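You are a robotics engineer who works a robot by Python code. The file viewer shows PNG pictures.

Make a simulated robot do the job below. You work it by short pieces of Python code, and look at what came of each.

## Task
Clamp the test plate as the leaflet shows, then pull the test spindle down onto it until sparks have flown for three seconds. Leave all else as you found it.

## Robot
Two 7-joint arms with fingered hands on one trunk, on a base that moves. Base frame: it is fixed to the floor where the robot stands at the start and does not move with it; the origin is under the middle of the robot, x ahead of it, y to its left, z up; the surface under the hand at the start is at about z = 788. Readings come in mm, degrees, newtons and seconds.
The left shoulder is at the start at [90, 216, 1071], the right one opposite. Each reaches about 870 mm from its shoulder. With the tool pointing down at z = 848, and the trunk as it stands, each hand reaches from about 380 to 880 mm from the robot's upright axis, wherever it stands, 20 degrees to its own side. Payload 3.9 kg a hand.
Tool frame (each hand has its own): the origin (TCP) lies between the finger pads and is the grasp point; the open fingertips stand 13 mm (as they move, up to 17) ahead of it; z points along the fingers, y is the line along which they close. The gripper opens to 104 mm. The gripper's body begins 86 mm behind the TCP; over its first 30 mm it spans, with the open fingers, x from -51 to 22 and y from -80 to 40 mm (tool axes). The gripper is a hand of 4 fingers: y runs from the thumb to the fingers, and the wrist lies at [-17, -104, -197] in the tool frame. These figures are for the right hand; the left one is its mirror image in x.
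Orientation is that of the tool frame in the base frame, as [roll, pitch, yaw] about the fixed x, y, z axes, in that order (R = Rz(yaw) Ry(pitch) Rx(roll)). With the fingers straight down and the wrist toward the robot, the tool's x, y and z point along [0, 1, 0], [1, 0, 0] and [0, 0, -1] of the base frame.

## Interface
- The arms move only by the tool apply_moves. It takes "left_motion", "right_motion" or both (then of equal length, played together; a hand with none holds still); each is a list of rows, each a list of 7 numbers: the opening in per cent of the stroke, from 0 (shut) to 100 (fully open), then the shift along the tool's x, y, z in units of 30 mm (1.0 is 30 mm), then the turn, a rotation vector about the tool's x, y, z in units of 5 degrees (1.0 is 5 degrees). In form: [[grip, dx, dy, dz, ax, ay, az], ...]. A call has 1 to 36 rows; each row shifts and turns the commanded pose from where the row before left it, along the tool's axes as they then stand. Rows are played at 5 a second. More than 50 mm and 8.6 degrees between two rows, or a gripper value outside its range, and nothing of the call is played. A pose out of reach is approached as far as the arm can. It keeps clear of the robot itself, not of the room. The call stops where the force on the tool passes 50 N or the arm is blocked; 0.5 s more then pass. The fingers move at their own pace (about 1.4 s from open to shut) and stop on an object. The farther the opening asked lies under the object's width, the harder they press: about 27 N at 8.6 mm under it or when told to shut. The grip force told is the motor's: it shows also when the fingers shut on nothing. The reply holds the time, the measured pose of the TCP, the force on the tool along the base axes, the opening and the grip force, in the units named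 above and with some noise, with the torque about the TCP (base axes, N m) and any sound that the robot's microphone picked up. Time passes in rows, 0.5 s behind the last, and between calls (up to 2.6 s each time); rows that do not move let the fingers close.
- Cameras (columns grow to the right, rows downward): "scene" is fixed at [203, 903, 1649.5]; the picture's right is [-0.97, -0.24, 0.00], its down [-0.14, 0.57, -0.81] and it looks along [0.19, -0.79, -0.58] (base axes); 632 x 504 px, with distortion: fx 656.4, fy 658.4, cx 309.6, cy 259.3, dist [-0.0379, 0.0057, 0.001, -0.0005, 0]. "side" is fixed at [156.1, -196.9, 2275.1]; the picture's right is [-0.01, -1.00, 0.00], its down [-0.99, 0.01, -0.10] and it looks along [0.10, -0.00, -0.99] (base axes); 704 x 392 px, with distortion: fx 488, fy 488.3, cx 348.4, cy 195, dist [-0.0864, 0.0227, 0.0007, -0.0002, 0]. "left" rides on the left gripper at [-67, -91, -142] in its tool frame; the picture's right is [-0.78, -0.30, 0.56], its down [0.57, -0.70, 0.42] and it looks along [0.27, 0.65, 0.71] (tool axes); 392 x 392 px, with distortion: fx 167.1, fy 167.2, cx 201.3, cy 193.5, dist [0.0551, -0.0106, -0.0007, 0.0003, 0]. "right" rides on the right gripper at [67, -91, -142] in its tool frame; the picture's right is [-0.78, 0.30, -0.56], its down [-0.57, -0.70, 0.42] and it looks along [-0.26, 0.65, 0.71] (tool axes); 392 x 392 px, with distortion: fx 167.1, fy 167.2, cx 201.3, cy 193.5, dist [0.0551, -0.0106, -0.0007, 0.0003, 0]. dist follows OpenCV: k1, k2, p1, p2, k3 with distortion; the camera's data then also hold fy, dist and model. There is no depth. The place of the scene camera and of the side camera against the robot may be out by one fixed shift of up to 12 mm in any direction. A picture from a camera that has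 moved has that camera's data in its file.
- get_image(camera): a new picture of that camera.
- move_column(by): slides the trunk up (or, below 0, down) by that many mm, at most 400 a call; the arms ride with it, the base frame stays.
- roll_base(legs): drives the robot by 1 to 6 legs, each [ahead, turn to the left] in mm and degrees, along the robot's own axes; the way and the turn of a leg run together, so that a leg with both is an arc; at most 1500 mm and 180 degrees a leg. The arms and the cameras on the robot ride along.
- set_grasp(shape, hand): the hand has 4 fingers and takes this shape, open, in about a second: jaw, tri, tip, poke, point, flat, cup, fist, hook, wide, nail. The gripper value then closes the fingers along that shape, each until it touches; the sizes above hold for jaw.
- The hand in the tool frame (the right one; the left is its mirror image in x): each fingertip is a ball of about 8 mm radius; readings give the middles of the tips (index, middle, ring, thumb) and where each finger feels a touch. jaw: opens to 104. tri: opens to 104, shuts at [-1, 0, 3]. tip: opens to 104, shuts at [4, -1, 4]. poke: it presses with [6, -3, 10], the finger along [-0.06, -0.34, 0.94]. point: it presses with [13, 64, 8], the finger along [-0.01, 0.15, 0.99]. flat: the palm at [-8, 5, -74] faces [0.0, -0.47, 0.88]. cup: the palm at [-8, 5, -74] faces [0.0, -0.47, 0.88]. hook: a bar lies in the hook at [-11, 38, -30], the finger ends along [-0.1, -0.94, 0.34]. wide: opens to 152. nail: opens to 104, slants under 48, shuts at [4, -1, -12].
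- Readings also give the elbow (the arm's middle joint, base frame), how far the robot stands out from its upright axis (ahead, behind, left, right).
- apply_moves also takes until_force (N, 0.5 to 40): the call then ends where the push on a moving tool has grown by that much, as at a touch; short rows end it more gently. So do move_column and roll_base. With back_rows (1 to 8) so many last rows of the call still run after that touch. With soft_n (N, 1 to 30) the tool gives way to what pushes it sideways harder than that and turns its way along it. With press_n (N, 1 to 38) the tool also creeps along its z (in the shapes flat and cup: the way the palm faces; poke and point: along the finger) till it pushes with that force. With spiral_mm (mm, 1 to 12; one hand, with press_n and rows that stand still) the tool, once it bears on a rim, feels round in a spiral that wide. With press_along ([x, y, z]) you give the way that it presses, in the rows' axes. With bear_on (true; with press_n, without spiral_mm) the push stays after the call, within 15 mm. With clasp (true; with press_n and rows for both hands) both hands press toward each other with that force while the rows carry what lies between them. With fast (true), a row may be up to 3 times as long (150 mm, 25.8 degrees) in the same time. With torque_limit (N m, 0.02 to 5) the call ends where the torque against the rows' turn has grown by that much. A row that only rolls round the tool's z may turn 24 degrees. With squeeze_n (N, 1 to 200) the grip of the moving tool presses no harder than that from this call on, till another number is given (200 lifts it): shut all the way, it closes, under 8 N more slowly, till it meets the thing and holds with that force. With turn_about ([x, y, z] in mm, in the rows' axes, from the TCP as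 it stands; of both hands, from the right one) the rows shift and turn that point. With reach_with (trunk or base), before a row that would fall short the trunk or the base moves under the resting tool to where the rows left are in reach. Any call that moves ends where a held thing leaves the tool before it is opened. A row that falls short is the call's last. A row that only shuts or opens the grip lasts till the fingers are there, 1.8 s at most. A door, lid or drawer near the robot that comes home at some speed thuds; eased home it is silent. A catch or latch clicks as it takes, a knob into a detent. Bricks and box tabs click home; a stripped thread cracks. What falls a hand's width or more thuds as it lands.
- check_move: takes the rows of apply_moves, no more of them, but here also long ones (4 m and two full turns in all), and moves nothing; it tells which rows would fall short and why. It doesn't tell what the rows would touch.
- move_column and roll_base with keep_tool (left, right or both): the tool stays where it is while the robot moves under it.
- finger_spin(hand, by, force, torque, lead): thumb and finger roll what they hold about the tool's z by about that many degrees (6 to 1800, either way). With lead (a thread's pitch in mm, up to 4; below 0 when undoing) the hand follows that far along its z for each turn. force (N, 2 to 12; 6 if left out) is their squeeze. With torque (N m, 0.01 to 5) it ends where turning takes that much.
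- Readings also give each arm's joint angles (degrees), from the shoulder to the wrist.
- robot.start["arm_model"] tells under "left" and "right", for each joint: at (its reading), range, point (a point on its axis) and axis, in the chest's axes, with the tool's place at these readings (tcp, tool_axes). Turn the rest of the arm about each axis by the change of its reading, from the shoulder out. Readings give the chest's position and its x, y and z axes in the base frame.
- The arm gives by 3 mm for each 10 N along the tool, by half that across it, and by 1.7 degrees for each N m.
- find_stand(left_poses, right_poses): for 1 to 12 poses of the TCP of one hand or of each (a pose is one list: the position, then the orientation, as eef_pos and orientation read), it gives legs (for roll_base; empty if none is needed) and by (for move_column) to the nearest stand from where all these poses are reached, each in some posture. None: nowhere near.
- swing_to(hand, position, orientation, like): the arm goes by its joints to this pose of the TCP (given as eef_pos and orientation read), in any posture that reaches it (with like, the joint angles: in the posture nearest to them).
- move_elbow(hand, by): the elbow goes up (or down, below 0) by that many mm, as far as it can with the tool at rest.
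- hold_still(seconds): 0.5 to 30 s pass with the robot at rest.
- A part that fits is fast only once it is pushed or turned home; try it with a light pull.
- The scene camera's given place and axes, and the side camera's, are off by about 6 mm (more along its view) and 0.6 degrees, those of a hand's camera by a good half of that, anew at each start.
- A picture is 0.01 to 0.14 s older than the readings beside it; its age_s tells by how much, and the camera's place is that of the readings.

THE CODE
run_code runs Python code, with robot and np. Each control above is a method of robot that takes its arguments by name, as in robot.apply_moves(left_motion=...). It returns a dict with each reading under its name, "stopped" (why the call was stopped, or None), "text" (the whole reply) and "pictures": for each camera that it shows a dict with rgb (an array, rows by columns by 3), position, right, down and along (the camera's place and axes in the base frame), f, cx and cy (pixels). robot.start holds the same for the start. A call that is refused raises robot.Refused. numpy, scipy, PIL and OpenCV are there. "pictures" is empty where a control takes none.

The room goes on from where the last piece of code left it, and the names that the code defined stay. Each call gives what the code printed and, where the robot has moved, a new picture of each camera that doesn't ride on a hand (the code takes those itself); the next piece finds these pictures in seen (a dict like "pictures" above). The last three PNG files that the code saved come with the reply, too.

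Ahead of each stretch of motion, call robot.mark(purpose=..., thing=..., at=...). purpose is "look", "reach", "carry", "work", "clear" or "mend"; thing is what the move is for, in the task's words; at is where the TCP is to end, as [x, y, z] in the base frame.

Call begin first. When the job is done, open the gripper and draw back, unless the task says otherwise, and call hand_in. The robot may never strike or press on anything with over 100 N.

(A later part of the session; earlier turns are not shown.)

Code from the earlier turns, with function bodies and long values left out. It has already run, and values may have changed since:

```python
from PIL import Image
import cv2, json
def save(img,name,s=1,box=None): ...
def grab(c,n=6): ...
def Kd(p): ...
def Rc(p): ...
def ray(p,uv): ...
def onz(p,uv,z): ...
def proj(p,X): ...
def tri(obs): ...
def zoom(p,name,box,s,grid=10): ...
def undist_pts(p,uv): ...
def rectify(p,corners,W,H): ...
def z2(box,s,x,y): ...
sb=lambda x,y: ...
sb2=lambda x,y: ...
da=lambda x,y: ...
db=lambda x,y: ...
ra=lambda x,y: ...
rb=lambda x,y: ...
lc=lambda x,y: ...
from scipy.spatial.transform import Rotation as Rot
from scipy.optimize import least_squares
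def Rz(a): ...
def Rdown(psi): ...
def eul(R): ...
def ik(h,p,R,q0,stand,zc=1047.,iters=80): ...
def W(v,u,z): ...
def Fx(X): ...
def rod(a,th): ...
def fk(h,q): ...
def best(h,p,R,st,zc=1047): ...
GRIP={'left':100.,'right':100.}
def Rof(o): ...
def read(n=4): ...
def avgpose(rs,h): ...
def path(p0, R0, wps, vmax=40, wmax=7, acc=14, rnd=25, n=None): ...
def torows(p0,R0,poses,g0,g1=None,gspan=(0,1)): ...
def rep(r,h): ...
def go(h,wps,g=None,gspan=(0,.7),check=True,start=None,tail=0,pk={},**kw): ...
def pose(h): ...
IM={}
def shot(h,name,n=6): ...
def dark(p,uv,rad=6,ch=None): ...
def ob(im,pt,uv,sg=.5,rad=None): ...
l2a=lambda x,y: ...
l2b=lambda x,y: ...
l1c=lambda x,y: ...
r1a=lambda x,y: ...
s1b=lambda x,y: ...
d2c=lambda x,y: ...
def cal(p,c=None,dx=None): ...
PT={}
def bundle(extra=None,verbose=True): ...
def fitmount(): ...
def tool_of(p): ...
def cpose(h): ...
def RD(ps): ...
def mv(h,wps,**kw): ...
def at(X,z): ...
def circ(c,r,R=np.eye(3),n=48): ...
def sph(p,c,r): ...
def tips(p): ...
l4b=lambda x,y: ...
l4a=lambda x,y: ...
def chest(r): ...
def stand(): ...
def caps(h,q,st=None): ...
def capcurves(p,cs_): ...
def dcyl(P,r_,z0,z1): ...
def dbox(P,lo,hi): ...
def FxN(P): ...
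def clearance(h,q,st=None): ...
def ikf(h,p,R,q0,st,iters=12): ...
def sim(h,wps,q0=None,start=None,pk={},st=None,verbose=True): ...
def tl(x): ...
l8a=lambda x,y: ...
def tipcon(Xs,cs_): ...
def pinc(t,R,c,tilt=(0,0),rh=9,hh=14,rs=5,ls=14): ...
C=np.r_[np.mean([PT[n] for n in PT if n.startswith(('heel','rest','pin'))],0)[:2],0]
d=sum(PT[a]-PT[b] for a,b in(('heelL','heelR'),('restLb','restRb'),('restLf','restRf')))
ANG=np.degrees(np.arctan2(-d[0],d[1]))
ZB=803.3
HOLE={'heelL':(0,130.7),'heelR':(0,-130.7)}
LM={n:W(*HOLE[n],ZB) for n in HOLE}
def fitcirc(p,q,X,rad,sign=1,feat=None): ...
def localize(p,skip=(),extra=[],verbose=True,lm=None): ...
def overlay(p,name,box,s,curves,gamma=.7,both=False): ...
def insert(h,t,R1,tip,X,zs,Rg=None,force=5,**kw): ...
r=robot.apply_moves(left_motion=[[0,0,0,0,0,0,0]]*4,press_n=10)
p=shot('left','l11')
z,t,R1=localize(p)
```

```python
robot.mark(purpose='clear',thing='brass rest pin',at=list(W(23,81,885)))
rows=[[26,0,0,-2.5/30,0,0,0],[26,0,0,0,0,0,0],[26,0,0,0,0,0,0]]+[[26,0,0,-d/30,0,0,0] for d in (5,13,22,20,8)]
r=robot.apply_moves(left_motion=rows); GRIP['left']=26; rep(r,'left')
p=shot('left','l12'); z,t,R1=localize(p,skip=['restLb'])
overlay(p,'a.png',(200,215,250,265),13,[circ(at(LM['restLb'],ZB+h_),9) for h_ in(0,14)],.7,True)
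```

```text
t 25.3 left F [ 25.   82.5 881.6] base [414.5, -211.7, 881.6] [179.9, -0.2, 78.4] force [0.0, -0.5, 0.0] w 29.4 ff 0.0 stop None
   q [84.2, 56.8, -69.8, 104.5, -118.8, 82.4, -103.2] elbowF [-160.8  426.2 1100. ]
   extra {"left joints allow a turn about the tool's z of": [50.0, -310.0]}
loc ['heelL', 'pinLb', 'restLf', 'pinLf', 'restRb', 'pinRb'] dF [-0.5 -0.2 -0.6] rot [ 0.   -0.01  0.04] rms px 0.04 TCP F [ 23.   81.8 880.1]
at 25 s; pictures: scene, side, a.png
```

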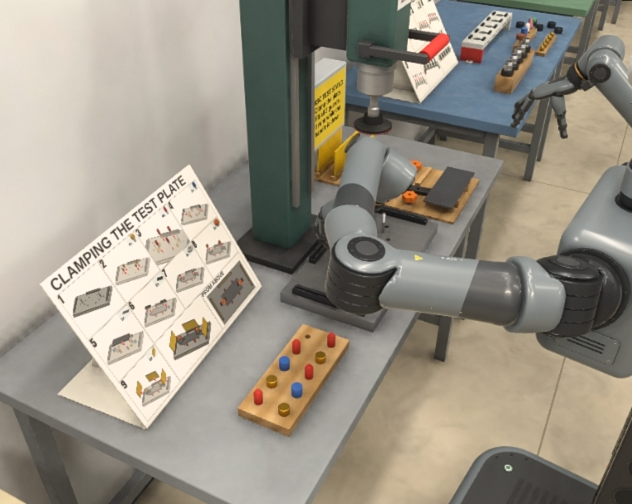

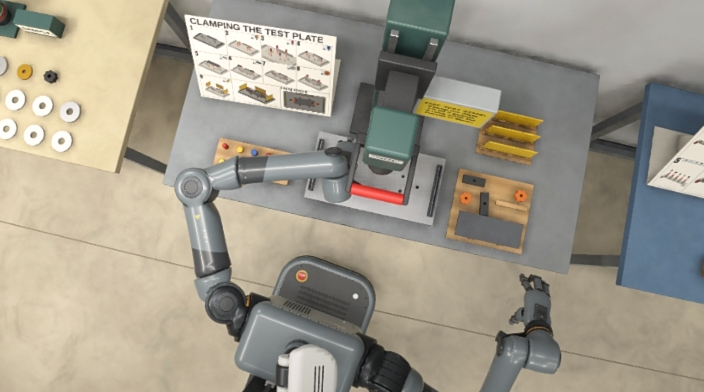

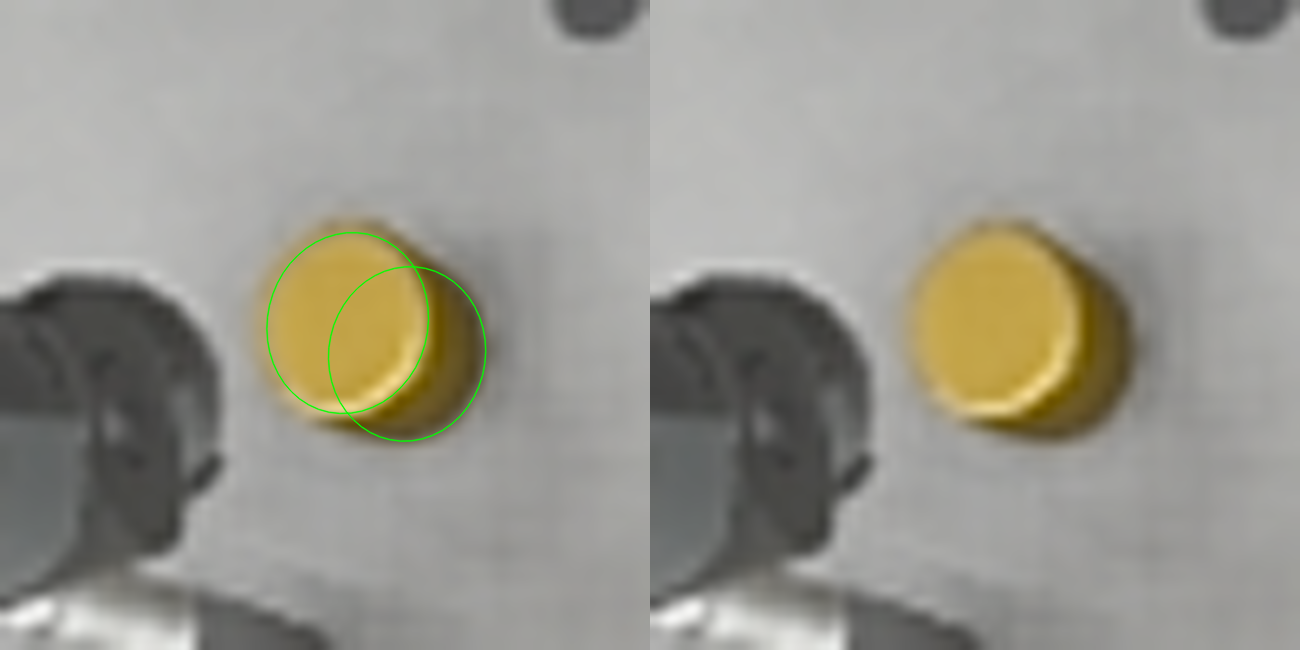

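```python
st=stand()
def tcpF(h,q):
    (x,y,hd),zc=st; t,Rt,_,_=fk(h,q); return Fx(Rz(hd)@t+[x,y,zc]),Rz(hd)@Rt
qa=sim('left',[(W(10,200,900),RD(0)),(W(-110,380,970),RD(0))])
for ps in (0,35,-30):
    qb,n,mg,pts=ik('left',W(-90,340,960),RD(ps),[qa[0]-20,qa[1],qa[2]+20,qa[3],qa[4]+180,-qa[5],qa[6]+180],st[0],st[1])
    print(ps,qb,n,mg,Fx(pts[3]))
    for s_ in np.linspace(0,1,9):
        q=qa+(qb-qa)*s_; t,Rt=tcpF('left',q); print('   ',t,clearance('left',q,st))
for nm,(v,u),ps in [('rRb',(23,-82),-25),('rRf',(-23,-82),30),('rLf',(-23,82),-88),('pRb',(47,-46),0),('pLb',(47,46),0),('hL',(0,130),20),('hR',(0,-130),-40)]:
    q,n,mg,pts=ik('left',W(v,u,875),RD(ps),qb,st[0],st[1]); print(nm,q,round(n,1),round(mg),clearance('left',q,st),Fx(pts[3]))
```

```text
min clearance (43, 'disc') at [ 22.6  89.3 882. ] end (284, 'handle') ikerr 0.0 [  79.9  139.8  -70.7  135.3  -77.8   55.5 -152.8]
0 [ 77.5 136.7 -65.  143.   87.  -55.5  59. ] 133.75275194739802 1.0 [-502.7  558.2 1178.7]
    [-110.  380.  970.] (284, 'handle')
    [ -92.8  280.1 1035.8] (228, 'handle')
    [ -67.5  236.9 1132.3] (253, 'handle')
    [ -33.   257.3 1216.3] (243, 'handle')
    [   2.4  320.2 1252.7] (255, 'handle')
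    [  25.2  389.9 1231.3] (282, 'handle')
    [  25.4  437.  1168.4] (312, 'head')
    [   1.1  450.2 1091.4] (313, 'handle')
    [ -43.2  435.  1022.5] (289, 'head')
35 [ 38.3 129.5 -20.6 143.   88.  -74.6 103.8] 93.80384347063361 1.0 [-438.3  542.4 1224.5]
    [-110.  380.  970.] (284, 'handle')
    [ -86.   269.8 1041.1] (218, 'handle')
    [ -57.   217.7 1139.7] (231, 'handle')
    [ -19.7  230.2 1218.9] (207, 'handle')
    [  16.7  281.6 1244.1] (207, 'handle')
    [  37.   335.4 1213.1] (222, 'handle')
    [  32.8  368.9 1149.2] (236, 'handle')
    [   5.1  381.7 1078.2] (209, 'head')
    [ -43.   384.9 1014.7] (210, 'head')
-30 [ 76.2 134.3 -64.3 143.  110.7 -45.9  13.9] 51.39546098302493 1.0 [-490.7  561.2 1179.9]
    [-110.  380.  970.] (284, 'handle')
    [-101.1  274.3 1034.8] (225, 'handle')
    [ -80.1  225.7 1131.8] (243, 'handle')
    [ -43.1  241.4 1217. ] (240, 'handle')
    [   0.8  301.4 1251.9] (255, 'handle')
    [  33.3  369.2 1222.7] (282, 'handle')
    [  36.3  411.1 1145.2] (306, 'head')
    [   1.9  410.9 1053.7] (305, 'handle')
    [-64.8 372.6 983.3] (297, 'handle')
rRb [ 85.5  34.2 -77.7 101.9  54.1 -71.9  74.6] 0.0 42 (-4, 'disc') [-132.2  322.6 1068.5]
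rRf [113.7  19.4 -97.9  94.3  84.8 -89.  133.2] 0.0 26 (83, 'head') [-166.2  213.4 1179. ]
rLf [ 66.7  65.3 -56.9 117.4 101.  -59.2 -17.6] 0.0 27 (104, 'disc') [-196.5  485.9 1054. ]
pRb [ 91.9  34.3 -84.3  99.7  57.6 -81.4  97.1] 0.0 34 (-5, 'disc') [-133.2  313.5 1098.1]
pLb [ 85.   50.8 -81.  114.1  54.2 -81.   93.9] 0.0 30 (9, 'disc') [-150.   401.7 1090.1]
hL [ 89.6  63.3 -87.1 129.7  59.2 -90.2 115.6] 0.0 14 (67, 'disc') [-178.4  450.2 1123.9]
hR [ 85.2  28.6 -75.6  97.8  56.6 -66.1  61. ] 0.0 46 (9, 'disc') [-131.7  296.2 1059.3]
at 25 s; pictures: none, as the robot has not moved
```

```python
seedsF=[[80,60,-70,120,70,-70,70],[30,80,-20,120,100,-70,30],[60,100,-50,135,80,-60,60],[0,70,0,130,120,-90,0]]
def bestF(p,R,st,zc,seeds=seedsF,h='left'):
    o=[ik(h,p,R,s,st,zc,50) for s in seeds]; return max(o,key=lambda r:r[2]-5*r[1])
T=[('f4',(-55,334,813),0),('f4hi',(-55,334,870),0),('f4',(-55,334,813),-35),('f4',(-55,334,813),35),('f1',(-55,471,813),0),('f1hi',(-55,471,870),0),('f1',(-55,471,813),-35),('f1',(-55,471,813),35),('f5',(-55,288,870),0),('f5',(-55,288,870),-35),('mid',(-45,150,885),0),('rRb',(23,-82,870),-25),('rRf',(-23,-82,870),30),('rLf',(-23,82,885),-88),('pRb',(47,-46,860),0),('hL',(0,130,885),20),('hR',(0,-130,885),-40)]
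print([t[0] for t in T])
for back,dz in ((0,0),(0,100),(0,200),(0,-150),(50,0),(90,0)):
    s0=(st[0][0]-back*np.cos(np.radians(st[0][2])),st[0][1]-back*np.sin(np.radians(st[0][2])),st[0][2]); out=[]
    for nm,p_,ps in T:
        q,n,mg,pts=bestF(W(*p_),RD(ps),s0,st[1]+dz); out.append('%4d/%-4d'%(mg if n<2 else -n,min(99,clearance('left',q,(s0,st[1]+dz))[0])))
    print(back,dz,' '.join(out))
```

```text
['f4', 'f4hi', 'f4', 'f4', 'f1', 'f1hi', 'f1', 'f1', 'f5', 'f5', 'mid', 'rRb', 'rRf', 'rLf', 'pRb', 'hL', 'hR']
0 0  -12/99    -26/99      5/99      1/99      9/99      7/99     19/99      6/99    -37/99      2/99      1/99     42/1      23/83     27/98     34/9      14/64     46/3   
0 100    8/99      2/99     12/99      9/99     20/99     11/99     24/99     14/99      1/99      5/99      7/99     46/1      20/77     29/98     36/9      18/64     48/3   
0 200   23/99     14/99     27/99     26/99     33/99     25/99     37/99     28/99     14/99     16/99     20/99     45/1      19/89     36/93     41/8      26/64     42/3   
0 -150   -4/99      5/99      7/99      1/99     10/99     14/99     21/99      7/99      4/99     10/99      7/99     39/0      20/89     34/98     31/8      20/66     42/2   
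50 0    7/99      5/99     14/99      8/99     17/99     15/99     27/99     14/99      4/99     10/99     11/99     47/0      23/90     39/98     37/8      24/65     48/2   
90 0   15/99     13/99     21/99     16/99     23/99     22/99     34/99     20/99     12/99     18/99     20/99     48/1      23/88     49/93     40/8      29/66     44/1
at 25 s; pictures: none, as the robot has not moved
```

```python
st2=(st[0],st[1]+190)
def tcpF(h,q,st):
    (x,y,hd),zc=st; t,Rt,_,_=fk(h,q); return Fx(Rz(hd)@t+[x,y,zc]),Rz(hd)@Rt
def segd(P,a,b):
    s_=np.clip((P-a)@(b-a)/((b-a)@(b-a)),0,1); return np.linalg.norm(P-a-s_[:,None]*(b-a),axis=1)
for pa,psa,tilt in (((-70,330,880),0,0),((-70,330,880),-25,0),((-70,300,900),-25,25),((-70,300,930),-25,40)):
    Ra=RD(psa)@Rot.from_rotvec([-np.radians(tilt),0,0]).as_matrix()
    qa=sim('left',[(W(10,200,895),RD(0)),(W(*pa),Ra)],verbose=False)
    A=np.array(pa)+[0,0,190.]
    for pb,ps in (((-55,334,900),0),((-55,334,900),35),((-55,334,900),-35)):
        qb,n,mg,pts=ik('left',W(*pb),RD(ps),[qa[0],qa[1],qa[2],qa[3],qa[4]+180,-qa[5],qa[6]+180],st2[0],st2[1])
        tr=np.array([tcpF('left',qa+(qb-qa)*s_,st2)[0] for s_ in np.linspace(0,1,21)])
        print(pa,psa,tilt,qa,'->',ps,qb,round(n),round(mg),'dev',segd(tr,A,np.array(pb)).max().round(),tr.min(0),tr.max(0),min(clearance('left',qa+(qb-qa)*s_,st2) for s_ in np.linspace(0,1,11)))
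```

```text
(-70, 330, 880) 0 0 [  70.   119.   -70.   134.6 -101.3   51.7 -127.8] -> 0 [ 30.1  98.5 -72.3 136.6  14.9 -47.   95.3] 0 7 dev 170.0 [-85.4 170.5 900. ] [  14.1  334.  1128.1] (162, 'handle')
(-70, 330, 880) 0 0 [  70.   119.   -70.   134.6 -101.3   51.7 -127.8] -> 35 [ 28.   83.9 -64.4 136.7  23.  -82.5 116.9] 0 7 dev 223.0 [-78.8 139.  900. ] [  49.2  334.  1182.3] (144, 'head')
(-70, 330, 880) 0 0 [  70.   119.   -70.   134.6 -101.3   51.7 -127.8] -> -35 [ 35.5 103.6 -76.6 131.9  33.4 -17.9  51.1] 0 12 dev 154.0 [-94.3 183.4 900. ] [  10.7  334.  1117.3] (166, 'handle')
(-70, 330, 880) -25 0 [  68.   122.7  -76.8  129.2  -77.8   36.6 -171. ] -> 0 [ 31.2  98.7 -73.4 136.6  14.7 -46.9  95.5] 0 7 dev 147.0 [-70. 213. 900.] [  39.7  334.  1135.8] (196, 'handle')
(-70, 330, 880) -25 0 [  68.   122.7  -76.8  129.2  -77.8   36.6 -171. ] -> 35 [ 29.3  84.4 -65.9 136.8  23.2 -82.2 117.5] 0 7 dev 195.0 [-70.  191.4 900. ] [  70.2  334.  1179.2] (186, 'head')
(-70, 330, 880) -25 0 [  68.   122.7  -76.8  129.2  -77.8   36.6 -171. ] -> -35 [ 35.7 103.6 -76.8 131.9  33.3 -17.9  51.2] 0 12 dev 132.0 [-72.9 222.6 900. ] [  34.7  334.4 1127.1] (200, 'handle')
(-70, 300, 900) -25 25 [  60.1  133.6  -72.1  142.1 -113.     6.6 -137.7] -> 0 [ 39.3  99.4 -82.3 136.7  13.6 -46.1  97.5] 0 7 dev 119.0 [-79.1 210.7 900. ] [  22.8  334.9 1170.1] (212, 'handle')
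(-70, 300, 900) -25 25 [  60.1  133.6  -72.1  142.1 -113.     6.6 -137.7] -> 35 [ 40.4  87.  -78.  137.4  24.5 -79.7 121.5] 0 7 dev 169.0 [-79.1 188.7 900. ] [  44.6  334.  1224. ] (191, 'handle')
(-70, 300, 900) -25 25 [  60.1  133.6  -72.1  142.1 -113.     6.6 -137.7] -> -35 [ 39.7 103.7 -81.2 131.8  32.2 -17.4  52.3] 0 12 dev 94.0 [-76.9 227.5 900. ] [  23.3  340.  1142.6] (209, 'handle')
(-70, 300, 930) -25 40 [  92.8  143.9 -103.6  143.  -147.3    4.6 -116.5] -> 0 [ 41.8  99.5 -85.2 136.7  13.2 -45.9  98.1] 0 7 dev 95.0 [-66.3 245.4 900. ] [  20.7  359.9 1192.5] (232, 'handle')
(-70, 300, 930) -25 40 [  92.8  143.9 -103.6  143.  -147.3    4.6 -116.5] -> 35 [ 42.3  87.3 -80.  137.4  24.6 -79.3 122.1] 0 7 dev 153.0 [-72.6 218.5 900. ] [  43.5  359.9 1250.8] (200, 'disc')
(-70, 300, 930) -25 40 [  92.8  143.9 -103.6  143.  -147.3    4.6 -116.5] -> -35 [ 44.3 103.9 -86.4 131.7  30.8 -16.9  53.6] 0 12 dev 91.0 [-58.4 268.9 900. ] [  21.3  359.9 1161.3] (253, 'handle')
at 25 s; pictures: none, as the robot has not moved
```

```python
qb,n,mg,pts=bestF(W(-55,334,900),RD(-32),st2[0],st2[1]); print(qb,n,mg,Fx(pts[3]))
robot.mark(purpose='reach',thing='second brass rest pin',at=list(at(PT['g_f4'],813)))
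r=mv('left',[(W(15,170,890),RD(0)),(W(-75,340,885),RD(-10))],g=29,pk=dict(rnd=50))
r=robot.move_column(by=190); rep(r,'left'); rep(r,'right')
qa=np.array(r['left_joint angles']); s_t=stand(); print(s_t)
tr=np.array([tcpF('left',qa+(qb-qa)*s_,s_t)[0] for s_ in np.linspace(0,1,11)]); print(tr,segd(tr,tr[0],tr[-1]).max())
```

```text
[-16.9  69.7  -9.3 131.9  48.2 -48.6  17.2] 4.4166496522208847e-13 12.096984915436025 [-435.5  581.7 1134.1]
t 27.7 left F [-73.4 340.6 887.1] base [379.1, 62.3, 887.1] [-179.8, 0.3, 66.9] force [0.0, -0.6, -0.2] w 30.8 ff 0.0 stop None
   q [65.8, 125.0, -70.0, 132.8, -89.3, 42.0, -148.7] elbowF [-442.5  570.6 1176.2]
   extra {"left joints allow a turn about the tool's z of": [10.0, -340.0]}
   cam-TCP F [-75.  339.8 886.5] err [ 0.  -0.2  1.5] ang [-0.3  0.2  0.3]
t 30.4 left F [ -74.6  340.  1075. ] base [377.8, 62.0, 1075.0] [-179.7, 0.3, 67.0] force [0.4, 1.0, -0.6] w 30.8 ff 0.0 stop None
   q [67.9, 124.6, -72.0, 132.8, -89.9, 42.6, -148.6] elbowF [-439.3  572.4 1367. ]
t 30.4 right F [-259.  -437.7 1178.3] base [16.9, -651.2, 1178.3] [-179.9, -0.1, 68.8] force [-0.3, -0.3, -0.1] w 103.6 ff 0.0 stop None
   q [-28.2, 61.3, 64.6, 131.7, 85.7, -94.9, 10.6] elbowF [-622.  -379.2 1138.9]
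((np.float64(-132.1), np.float64(-64.1), np.float64(-21.186424922994732)), np.float64(1239.4))
[[ -74.9  340.4 1076.5]
 [ -81.   248.1 1088.8]
 [ -78.2  177.5 1121.6]
 [ -58.7  137.9 1161.8]
 [ -22.5  132.4 1191.6]
 [  21.1  156.6 1195.4]
 [  57.2  200.3 1165.8]
 [  71.2  250.  1107. ]
 [  55.2  293.2 1032.2]
 [  10.1  321.7  958.5]
 [ -55.1  333.7  900.5]] 243.47951544267823
at 30 s; pictures: scene, side
```

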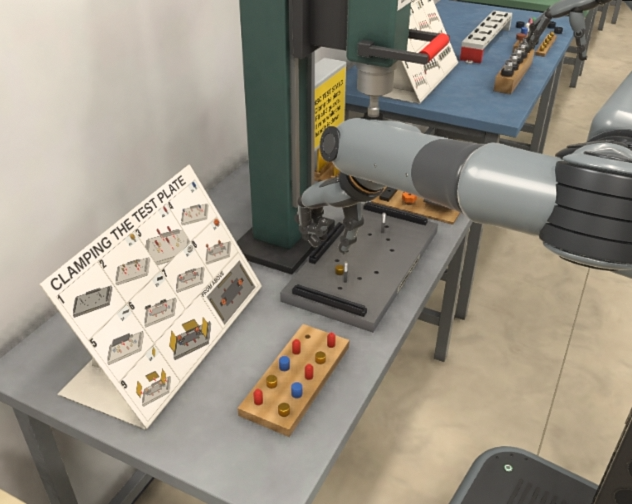

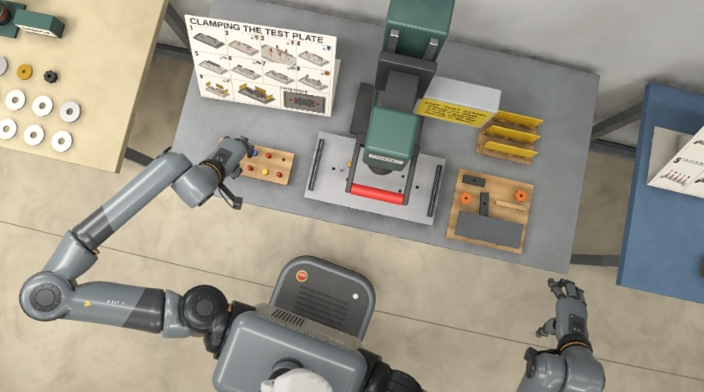

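```python
for ps in (-32,-15,0):
  for sd_ in ([35,103,-76,132,33,-30,51],[50,115,-85,132,40,-30,60],[15,92,-50,133,40,-40,45]):
    qb,n,mg,pts=ik('left',W(-55,350,900),RD(ps),sd_,s_t[0],s_t[1],iters=14)
    tr=np.array([tcpF('left',qa+(qb-qa)*s_,s_t)[0] for s_ in np.linspace(0,1,21)]); print(ps,qb,round(n,1),segd(tr,tr[0],tr[-1]).max().round(),tr.min(0),tr.max(0),Fx(pts[3]))
```

```text
-32 [ 32.2 105.2 -74.6 131.1  30.  -16.7  56. ] 0.0 136.0 [-82.4 218.6 900. ] [  20.5  350.  1122.7] [-366.3  585.3 1300.5]
-32 [ 44.6 105.6 -88.2 130.9  26.8 -15.6  58.9] 0.0 131.0 [-82.  222.3 900. ] [  18.2  350.  1120.2] [-362.9  583.6 1305.1]
-32 [  6.5 102.9 -46.  131.   37.7 -19.8  48.2] 0.0 149.0 [-82.8 206.8 900. ] [  27.8  350.  1130.1] [-376.1  589.9 1285.8]
-15 [ 28.4 104.  -72.1 133.3  15.2 -29.1  82.9] 0.0 136.0 [-78.9 218.5 900. ] [  18.1  350.  1120.4] [-365.3  586.4 1293.5]
-15 [ 43.8 104.6 -88.9 133.1  12.3 -28.2  85.8] 0.0 132.0 [-78.5 222.8 900. ] [  16.1  350.  1118.5] [-360.3  583.9 1300.8]
-15 [  1.2 100.  -41.8 133.   21.6 -32.3  74.4] 0.0 152.0 [-79.4 203.4 900. ] [  24.4  350.  1126.7] [-379.8  592.6 1270.7]
0 [ 28.1 101.1 -71.2 135.8  14.4 -43.6  95.5] 0.0 152.0 [-77.2 208.5 900. ] [  25.9  350.  1134.5] [-358.2  586.7 1280.6]
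0 [ 44.5 102.  -89.1 135.9  12.1 -42.4  98.7] 0.0 147.0 [-77.1 212.8 900. ] [  23.5  350.  1132.4] [-350.9  583.1 1291.9]
0 [  1.3  95.  -41.2 135.2  18.5 -47.4  86.5] 0.0 170.0 [-77.1 190.8 900. ] [  32.7  350.  1141.3] [-378.7  594.  1245.9]
at 30 s; pictures: none, as the robot has not moved
```

```python
like=[28.4,104.,-72.1,133.3,15.2,-29.1,82.9]
try:
    r=robot.swing_to(hand='left',position=list(W(-55,350,900)),orientation=list(eul(RD(-15))),like=like); rep(r,'left')
    p=shot('left','l13'); save(p,'a.png',3)
except robot.Refused as e: print('refused',e)
```

```text
t 35.1 left F [-56.5 349.7 898.9] base [397.7, 67.2, 898.9] [179.8, 0.2, 61.8] force [-0.5, 0.6, -0.2] w 30.8 ff 0.0 stop None
   q [25.6, 103.8, -69.2, 133.2, 15.1, -29.2, 83.0] elbowF [-368.7  586.1 1289.2]
at 35 s; pictures: scene, side, a.png
```

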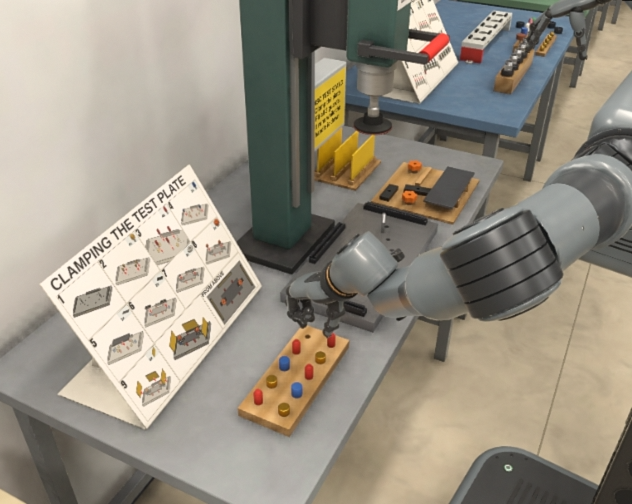

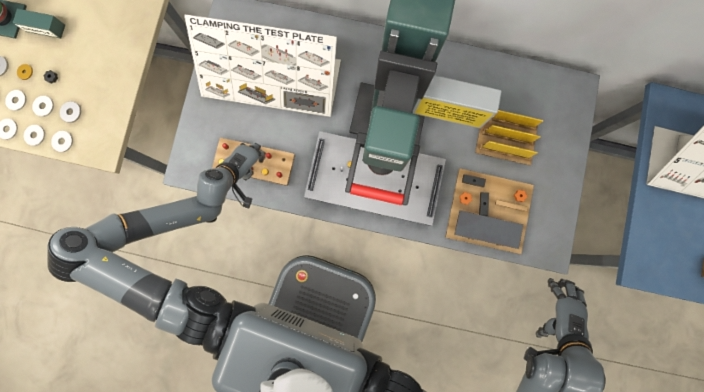

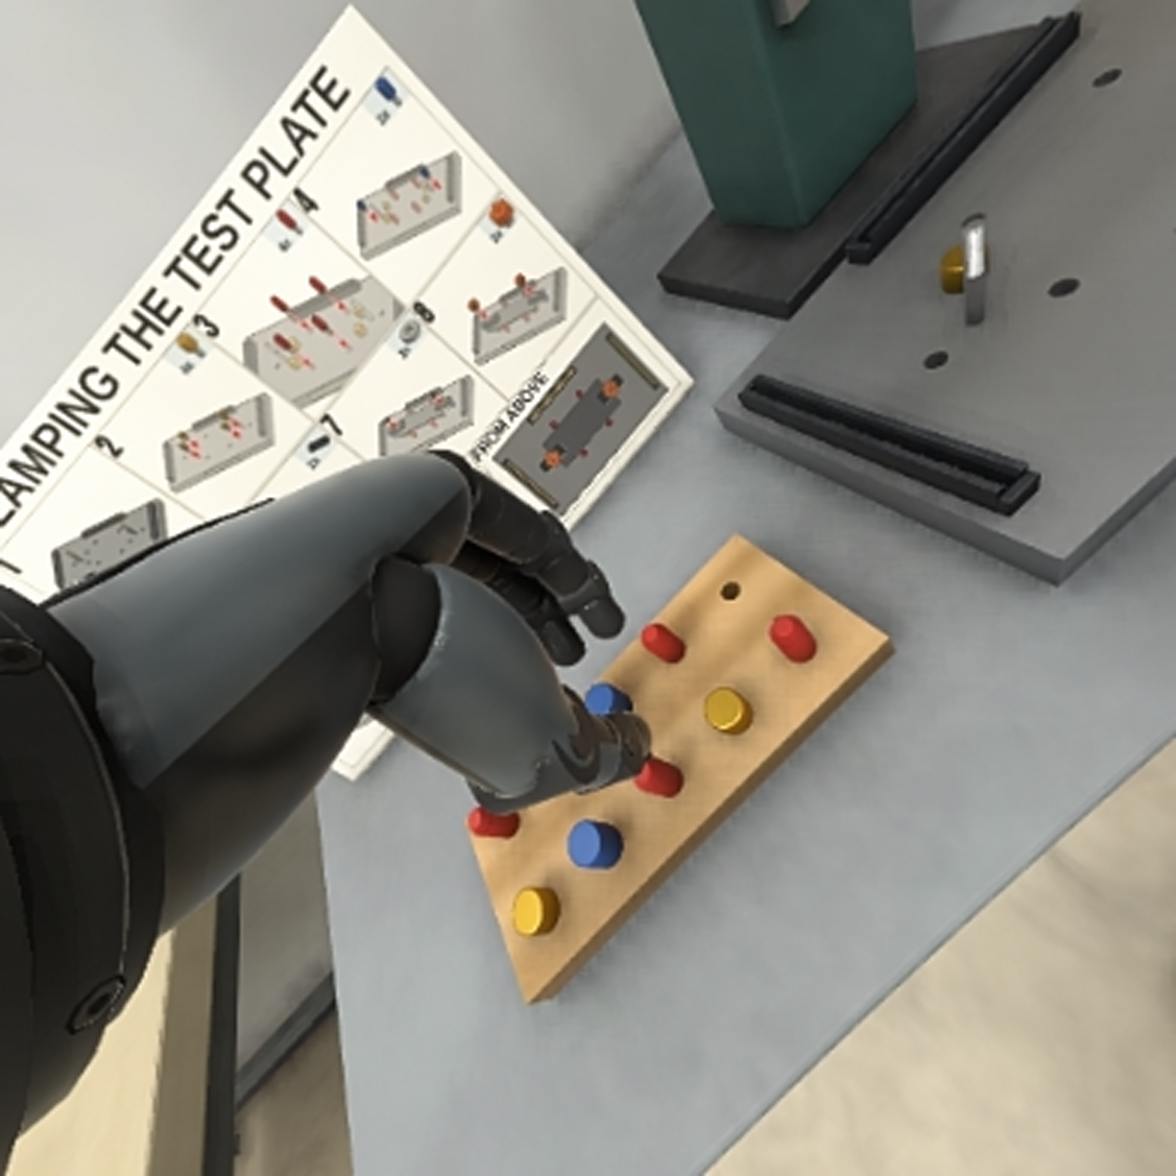

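```python
def here(h,name=None,**kw):
    p=shot(h,name or 'x%d'%len(IM),n=4); z,t,R=localize(p,**kw); return p,t,R
def mvl(h,wps,start,**kw):
    return go(h,wps,start=start,**kw)
LM['rk_b5']=at(PT['g_b5'],798.7)
USED={'restLb'}
def pick(pin,ps,z,start,via=[],g=29,sq=15,zh=45):
    R=RD(ps); tg=at(PT[pin],z)-R@[1,0,0]
    wps=via+[(tg+[0,0,zh],R),(tg,R)]
    sim('left',wps,start=start)
    robot.mark(purpose='reach',thing='pin '+pin+' in the rack',at=list(tg))
    r=go('left',wps,start=start,g=g,pk=dict(acc=9,rnd=[45]*len(via)+[22]))
    return r
def close(h,sq=15,n=4):
    r=robot.apply_moves(**{h+'_motion':[[0,0,0,0,0,0,0]]*n},squeeze_n=sq); GRIP[h]=0; rep(r,h); print(r[h+'_fingertips']); return r
z,t,R1=localize(IM['l13'],skip=USED)
r=pick('g_f4',40,813.4,(t,R1))
p,t,R1=here('left',skip=USED)
overlay(p,'a.png',(160,170,260,290),6,[sph(p['loc'][0],x,7.3) for x in [t+R1@np.array(f) for f in r['left_fingertips']]]+[circ(PT['g_f4'],9)],.7,True)
print(R1.T@(PT['g_f4']-t))
```

```text
loc ['heelL', 'restLf', 'pinRb', 'rk_b5'] dF [-1.4 -0.4 -1. ] rot [-0.03  0.06  0.02] rms px 0.11 TCP F [-56.2 348.9 899.6]
min clearance (216, 'disc') at [-55.  334.3 862.1] end (236, 'disc') ikerr 0.0 [ 24.4  71.6 -70.3 123.3  13.6 -81.8 122.5]
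t 38.0 left F [-53.7 334.  813.3] base [396.7, 51.3, 813.3] [179.7, -0.3, 116.4] force [0.0, 1.0, 0.8] w 30.8 ff 0.1 stop None
   q [24.9, 72.0, -70.5, 123.6, 14.0, -82.0, 122.4] elbowF [-310.6  553.3 1146.2]
   extra {"left joints allow a turn about the tool's z of": [360.0, -70.0]}
loc ['rk_b5'] dF [-0.4 -0.5 -0.2] rot [ 0.    0.01 -0.01] rms px 0.01 TCP F [-53.9 333.8 813.1]
[ 0.9 -1.3  0.2]
at 38 s; pictures: scene, side, a.png
```

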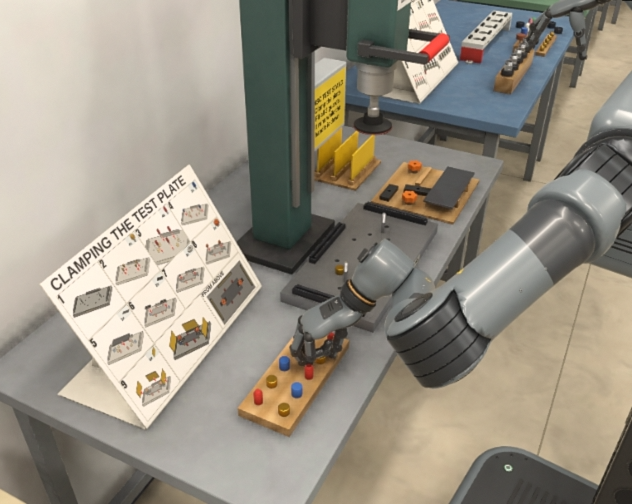

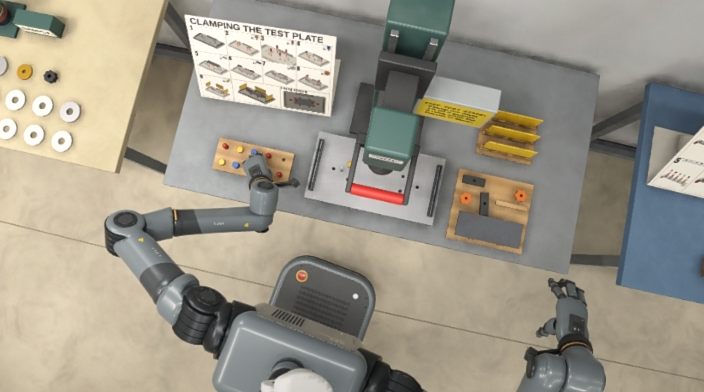

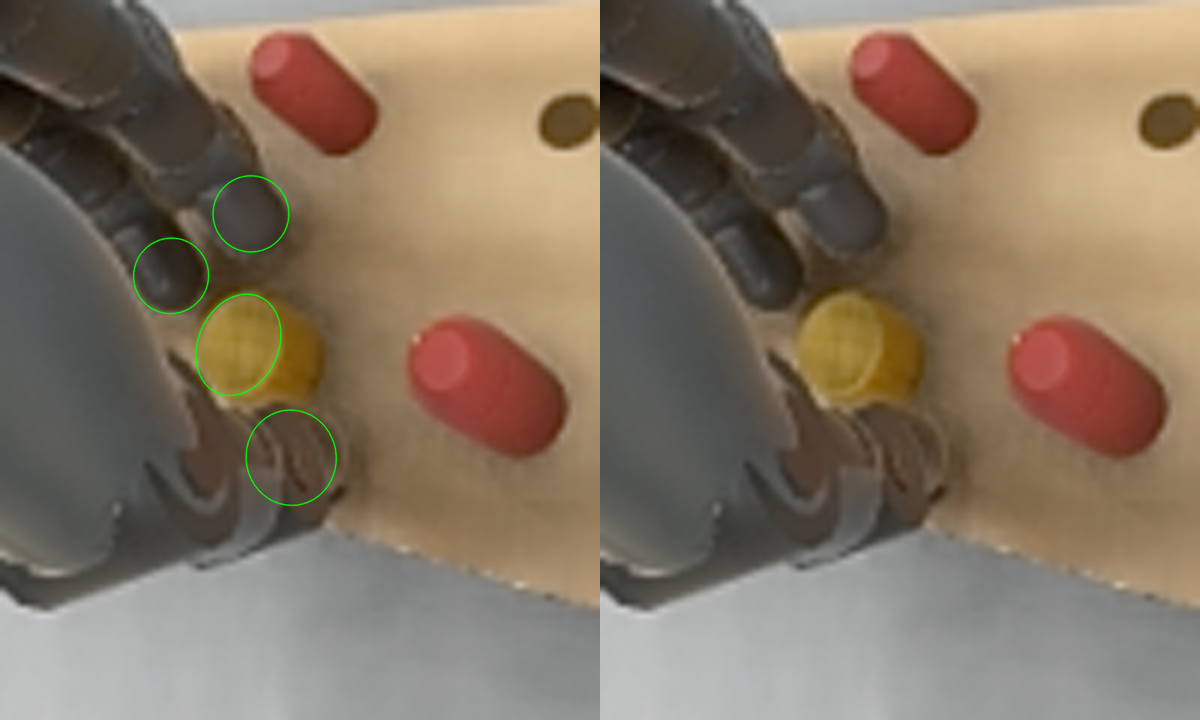

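```python
r=close('left')
def carry(hole,ps,zh,start,via,lift=862,tip=(1,0,0),rnd=None,name='pin'):
    t,R1=start; R=RD(ps); tg=at(LM[hole],zh)-R@np.array(tip,float)
    wps=[(at(t,lift),R1)]+via+[(tg,R)]
    pk=dict(acc=9,rnd=rnd or [20]+[45]*(len(via)-1)+[14])
    sim('left',wps,start=start,pk=pk)
    robot.mark(purpose='carry',thing=name+' to hole '+hole,at=list(at(tg,zh-19)))
    r=go('left',wps,start=start,pk=pk); print(r['left_fingertips'],clearance('left',r['left_joint angles']))
    return r
assert r['left_finger_force']>5 and r['left_gripper_width']>10
r=carry('restRf',32,837,(t,R1),[(W(-45,240,886),RD(36)),(W(-40,0,886),RD(32)),(W(-22.5,-82,884),RD(32))],name='brass rest pin')
p,t,R1=here('left',skip=USED)
overlay(p,'a.png',(180,200,250,270),9,pinc(t,R1,(1.1,.2,-1.8),rh=10)+[circ(x,5.2) for x in LM.values()],.6,True)
```

```text
t 39.9 left F [-53.6 334.2 813.4] base [396.8, 51.4, 813.4] [179.7, -0.3, 116.4] force [0.3, 0.0, 0.6] w 13.8 ff 11.5 stop None
   q [24.9, 72.1, -70.5, 123.6, 13.9, -82.0, 122.5] elbowF [-309.7  555.5 1145.7]
   extra {'left_mean force': [0.3, -0.01, 0.12], 'left_touch': [[-4.6, 6.9, 3.2], [8.6, 5.7, 3.1], None, [-0.1, -10.6, 2.0]], 'right_mean force': [-0.05, -0.2, -0.02], "left joints allow a turn about the tool's z of": [360.0, -70.0]}
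[[-7.8, 12.2, 3.8], [10.9, 11.2, 2.8], [29.8, -6.9, -59.3], [-0.3, -17.0, 1.2]]
min clearance (48, 'disc') at [-40.3  28.6 886. ] end (104, 'disc') ikerr 0.0 [ 59.6   1.4 -81.7  70.   27.9 -97.8 123.1]
t 43.8 left F [-24.7 -83.6 839.5] base [327.4, -361.6, 839.5] [-179.7, 0.3, 108.2] force [0.2, -0.3, 0.2] w 11.6 ff 15.3 stop None
   q [60.7, 2.7, -82.8, 72.2, 29.7, -97.8, 124.3] elbowF [-197.7  217.4 1095.2]
   extra {'left_touch': [[-4.5, 7.1, 4.2], [8.1, 5.9, 2.6], None, [-0.2, -11.2, 2.6]], "left joints allow a turn about the tool's z of": [110.0, -30.0]}
[[-7.8, 12.2, 3.8], [11.0, 10.6, 3.5], [30.1, -5.4, -64.3], [-0.3, -17.0, 1.2]] (102, 'disc')
loc ['heelR', 'pinRb'] dF [-0.8 -1.2 -0.3] rot [-0.01  0.02  0.03] rms px 0.03 TCP F [-25.2 -83.9 838.2]
at 44 s; pictures: scene, side, a.png
```

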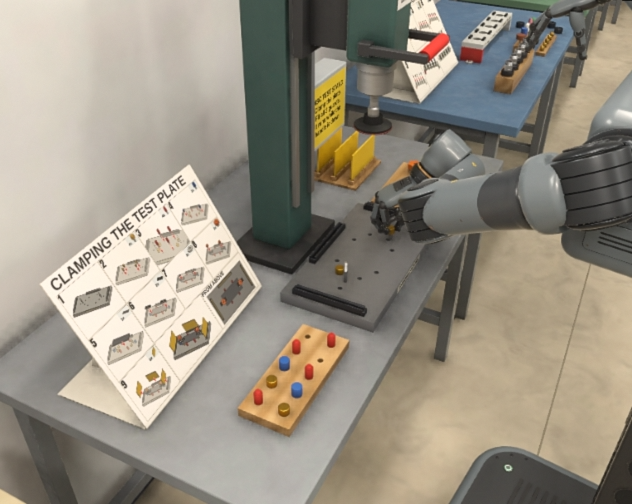

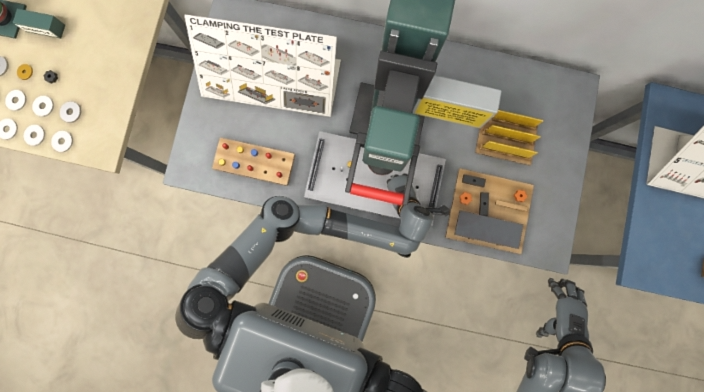

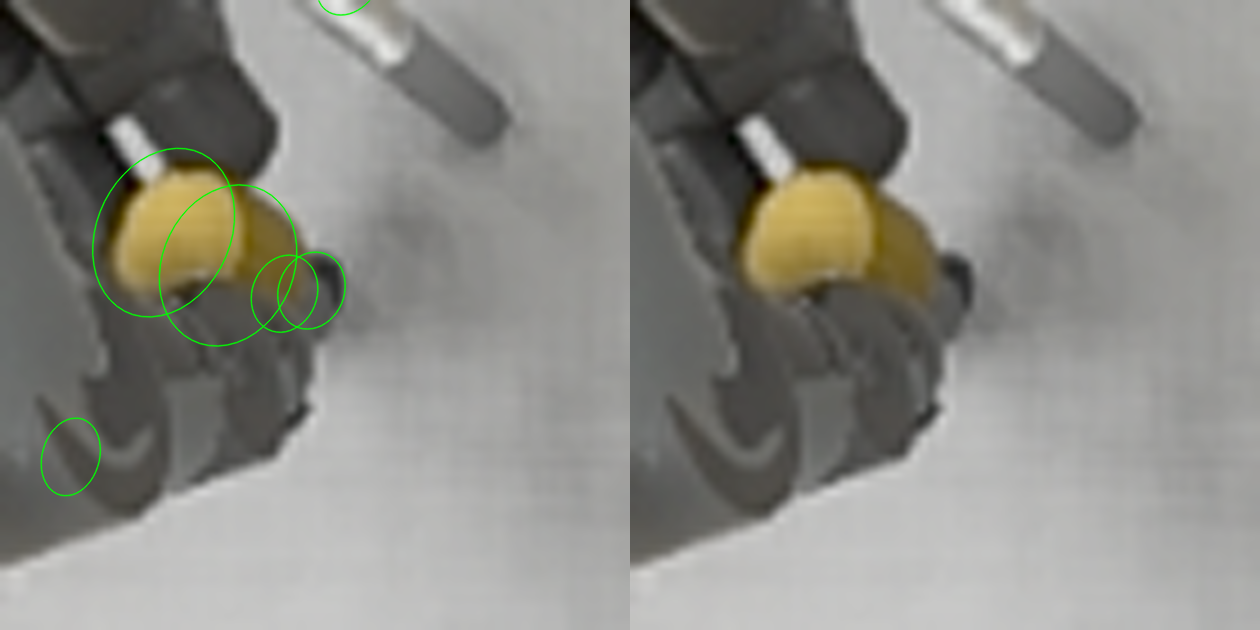

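```python
from scipy.spatial import ConvexHull
PROF={'g':[(9,0),(10,1),(10,13.3),(9.3,14)],'b':[(9.3,0),(10,.7),(10,18.5),(9.5,19.2)],'r':[(4,0),(7.5,6),(7.5,28.2)]}
def outline(q,o,Q,prof,n=70):
    uv=proj(q,np.vstack([circ(o+Q[:,2]*h_,r_,Q,49)[:-1] for r_,h_ in prof])); H=uv[ConvexHull(uv).vertices]; H=np.vstack([H,H[:1]])
    s=np.r_[0,np.cumsum(np.linalg.norm(np.diff(H,axis=0),axis=1))]; ss=np.linspace(0,s[-1],n+1)[:-1]
    P=np.c_[np.interp(ss,s,H[:,0]),np.interp(ss,s,H[:,1])]; tn=np.roll(P,-1,0)-np.roll(P,1,0); nr=np.c_[tn[:,1],-tn[:,0]]; nr/=np.linalg.norm(nr,axis=1)[:,None]
    nr*=np.sign(((P-P.mean(0))*nr).sum(1))[:,None]; return P,nr
def chroma(rgb,k):
    a=rgb.astype(np.float32); s=a.sum(2)+30
    return {'g':(a[...,0]+a[...,1]-2*a[...,2]),'r':(2*a[...,0]-a[...,1]-a[...,2]),'b':(2*a[...,2]-a[...,0]-a[...,1])}[k]/s
def fitpin(p,k,c0,prior=(2,2,.6,2,2),sector=(55,170),world=False,show=None):
    q,t,R=p['loc']; g=chroma(p['rgb'],k)
    def po(x):
        Q=R@Rot.from_rotvec(np.radians([x[3],x[4],0])).as_matrix(); return t+R@(np.array(c0)+x[:3]),Q
    x=np.zeros(5); f=lambda P_: cv2.remap(g,P_[...,0].astype(np.float32),P_[...,1].astype(np.float32),cv2.INTER_LINEAR)
    for w in (4,2.5,1.5):
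        P,nr=outline(q,*po(x),PROF[k]); ts=np.arange(-w,w+.01,.125); pts=P[:,None]+nr[:,None]*ts[None,:,None]
        gr=f(pts-.7*nr[:,None])-f(pts+.7*nr[:,None]); kk=gr.argmax(1); m=gr.max(1); an=np.degrees(np.arctan2(nr[:,1],nr[:,0]))
        ok=(m>.35*np.percentile(m,80))&(kk>0)&(kk<len(ts)-1)&~((an>sector[0])&(an<sector[1]))
        wt=np.clip(gr-.6*m[:,None],0,None); E=(P+nr*((wt*ts).sum(1)/(wt.sum(1)+1e-9))[:,None])[ok]; N=nr[ok]
        def res(x):
            o,Q=po(x); uv=proj(q,np.vstack([circ(o+Q[:,2]*h_,r_,Q,49)[:-1] for r_,h_ in PROF[k]]))
            return np.r_[((uv@N.T).max(0)-(E*N).sum(1)-x[5])/.5,x[:5]/prior,x[5]/.3]
        s=least_squares(res,np.r_[x,0],loss='cauchy',f_scale=1.); x=s.x[:5]
    o,Q=po(x); top=R.T@(o-t); tip=R.T@(o+Q[:,2]*(PROF[k][-1][1]+14)-t)
    print('pin top',top,'tilt',x[3:],'tip',tip,'n',ok.sum(),'rms %.2f grow %.2f'%(.5*np.sqrt(np.mean(s.fun[:-6]**2)),s.x[5]))
    if show: overlay(p,show,(175,190,245,260),9,[circ(o+Q[:,2]*h_,r_,Q) for r_,h_ in PROF[k]]+[circ(o+Q[:,2]*(PROF[k][-1][1]+14),4.7,Q)]+[circ(X,5.2) for X in LM.values()],.6,True)
    return top,tip
fitpin(IM['l9'],'g',(1,0,-1),show='b.png')
top,tip=fitpin(p,'g',(1,0,-.5),show='a.png')
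```

```text
pin top [ 1.4  0.4 -1. ] tilt [0.1 4.9] tip [ 3.8  0.4 26.9] n 40 rms 0.40 grow 0.00
pin top [ 0.6 -0.8 -0.5] tilt [0.9 7.1] tip [ 4.1 -1.2 27.3] n 42 rms 0.32 grow -0.28
at 44 s; pictures: b.png, a.png
```

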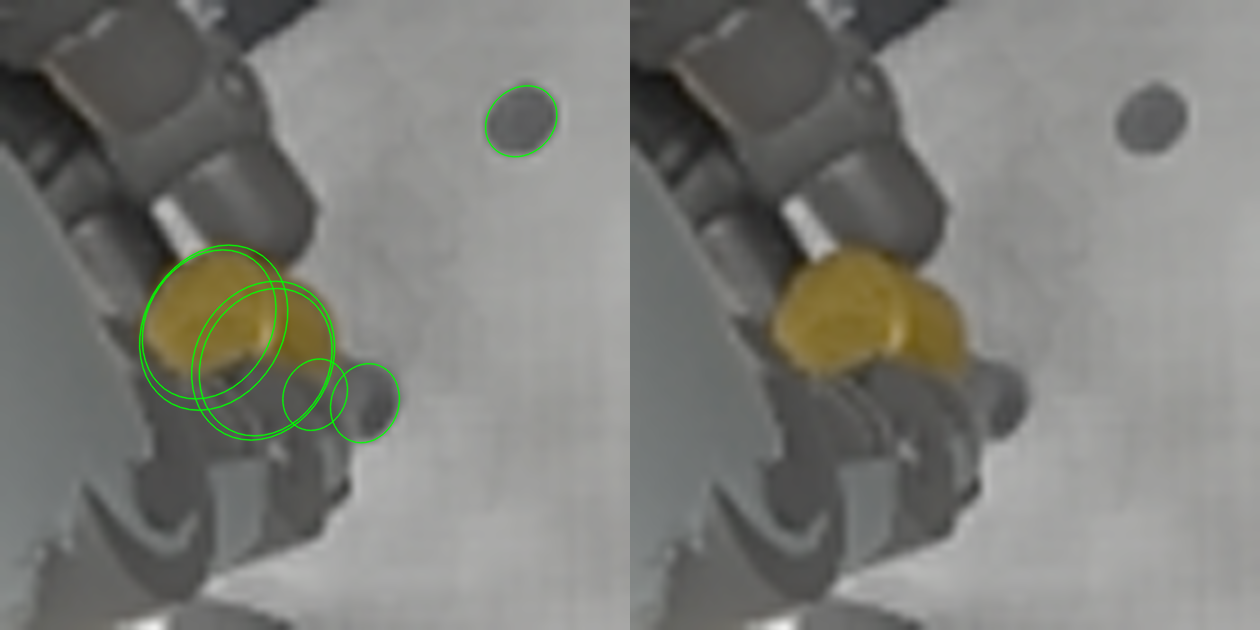

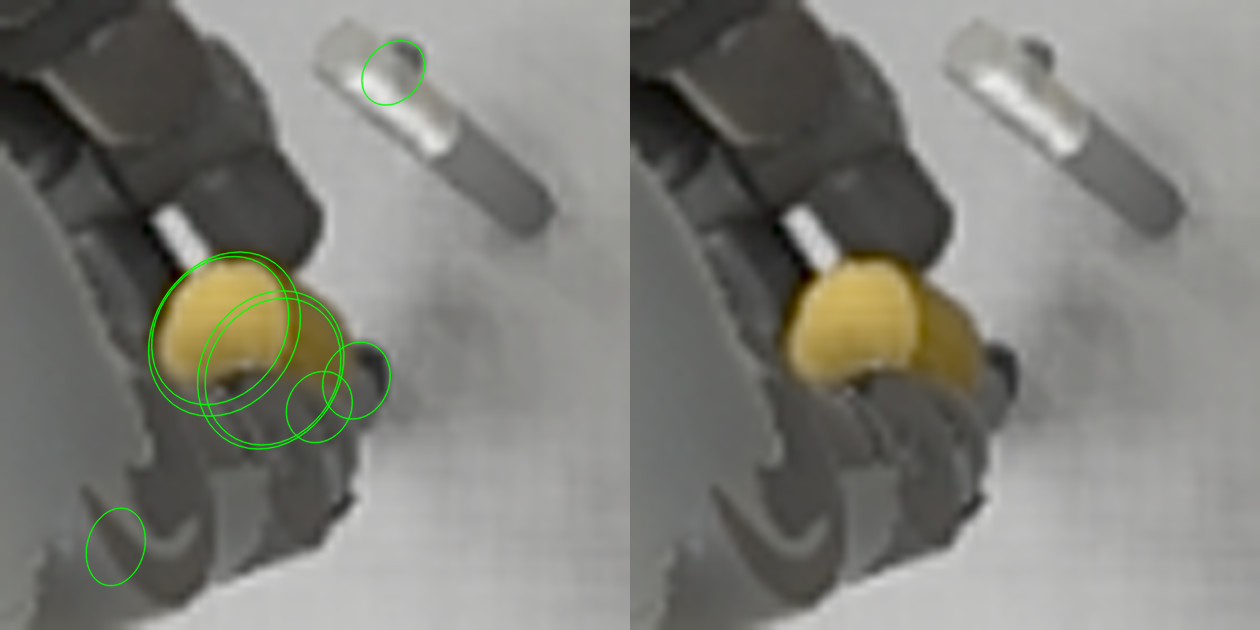

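```python
PROF['g']=[(8.4,0),(9.2,.8),(9.2,14.2)]
pp=IM['l12']; fitpin(pp,'g',pp['loc'][2].T@(at(LM['restLb'],ZB+14.3)-pp['loc'][1]),prior=(2,2,.1,.1,.1),sector=(0,0)); print(pp['loc'][2].T@(at(LM['restLb'],ZB+14.3)-pp['loc'][1]))
fitpin(IM['l9'],'g',(1,0,-1),prior=(2,2,.3,1,1)); pp=IM['l11']; fitpin(pp,'g',(1,0,-1),prior=(2,2,.3,1,1)); print(pp['loc'][2].T@(at(LM['restLb'],ZB+14.3)-pp['loc'][1]))
top,tip=fitpin(p,'g',(1,0,-.3),prior=(2,2,.3,1,1),show='a.png')
```

```text
pin top [ 0.2  0.5 62.5] tilt [0. 0.] tip [ 0.2  0.5 90.7] n 70 rms 0.30 grow -0.02
[-0.2 -0.3 62.5]
pin top [ 1.5  0.9 -1. ] tilt [0.  3.4] tip [ 3.2  0.9 27.1] n 42 rms 0.39 grow -0.31
pin top [ 1.   0.7 -1. ] tilt [-0.1  6.8] tip [ 4.4  0.7 27. ] n 41 rms 0.30 grow -0.35
[ 1.3 -0.3 -1.2]
pin top [ 1.4 -0.4 -0.3] tilt [0.2 2.6] tip [ 2.6 -0.5 27.9] n 39 rms 0.34 grow -0.61
at 44 s; pictures: a.png
```

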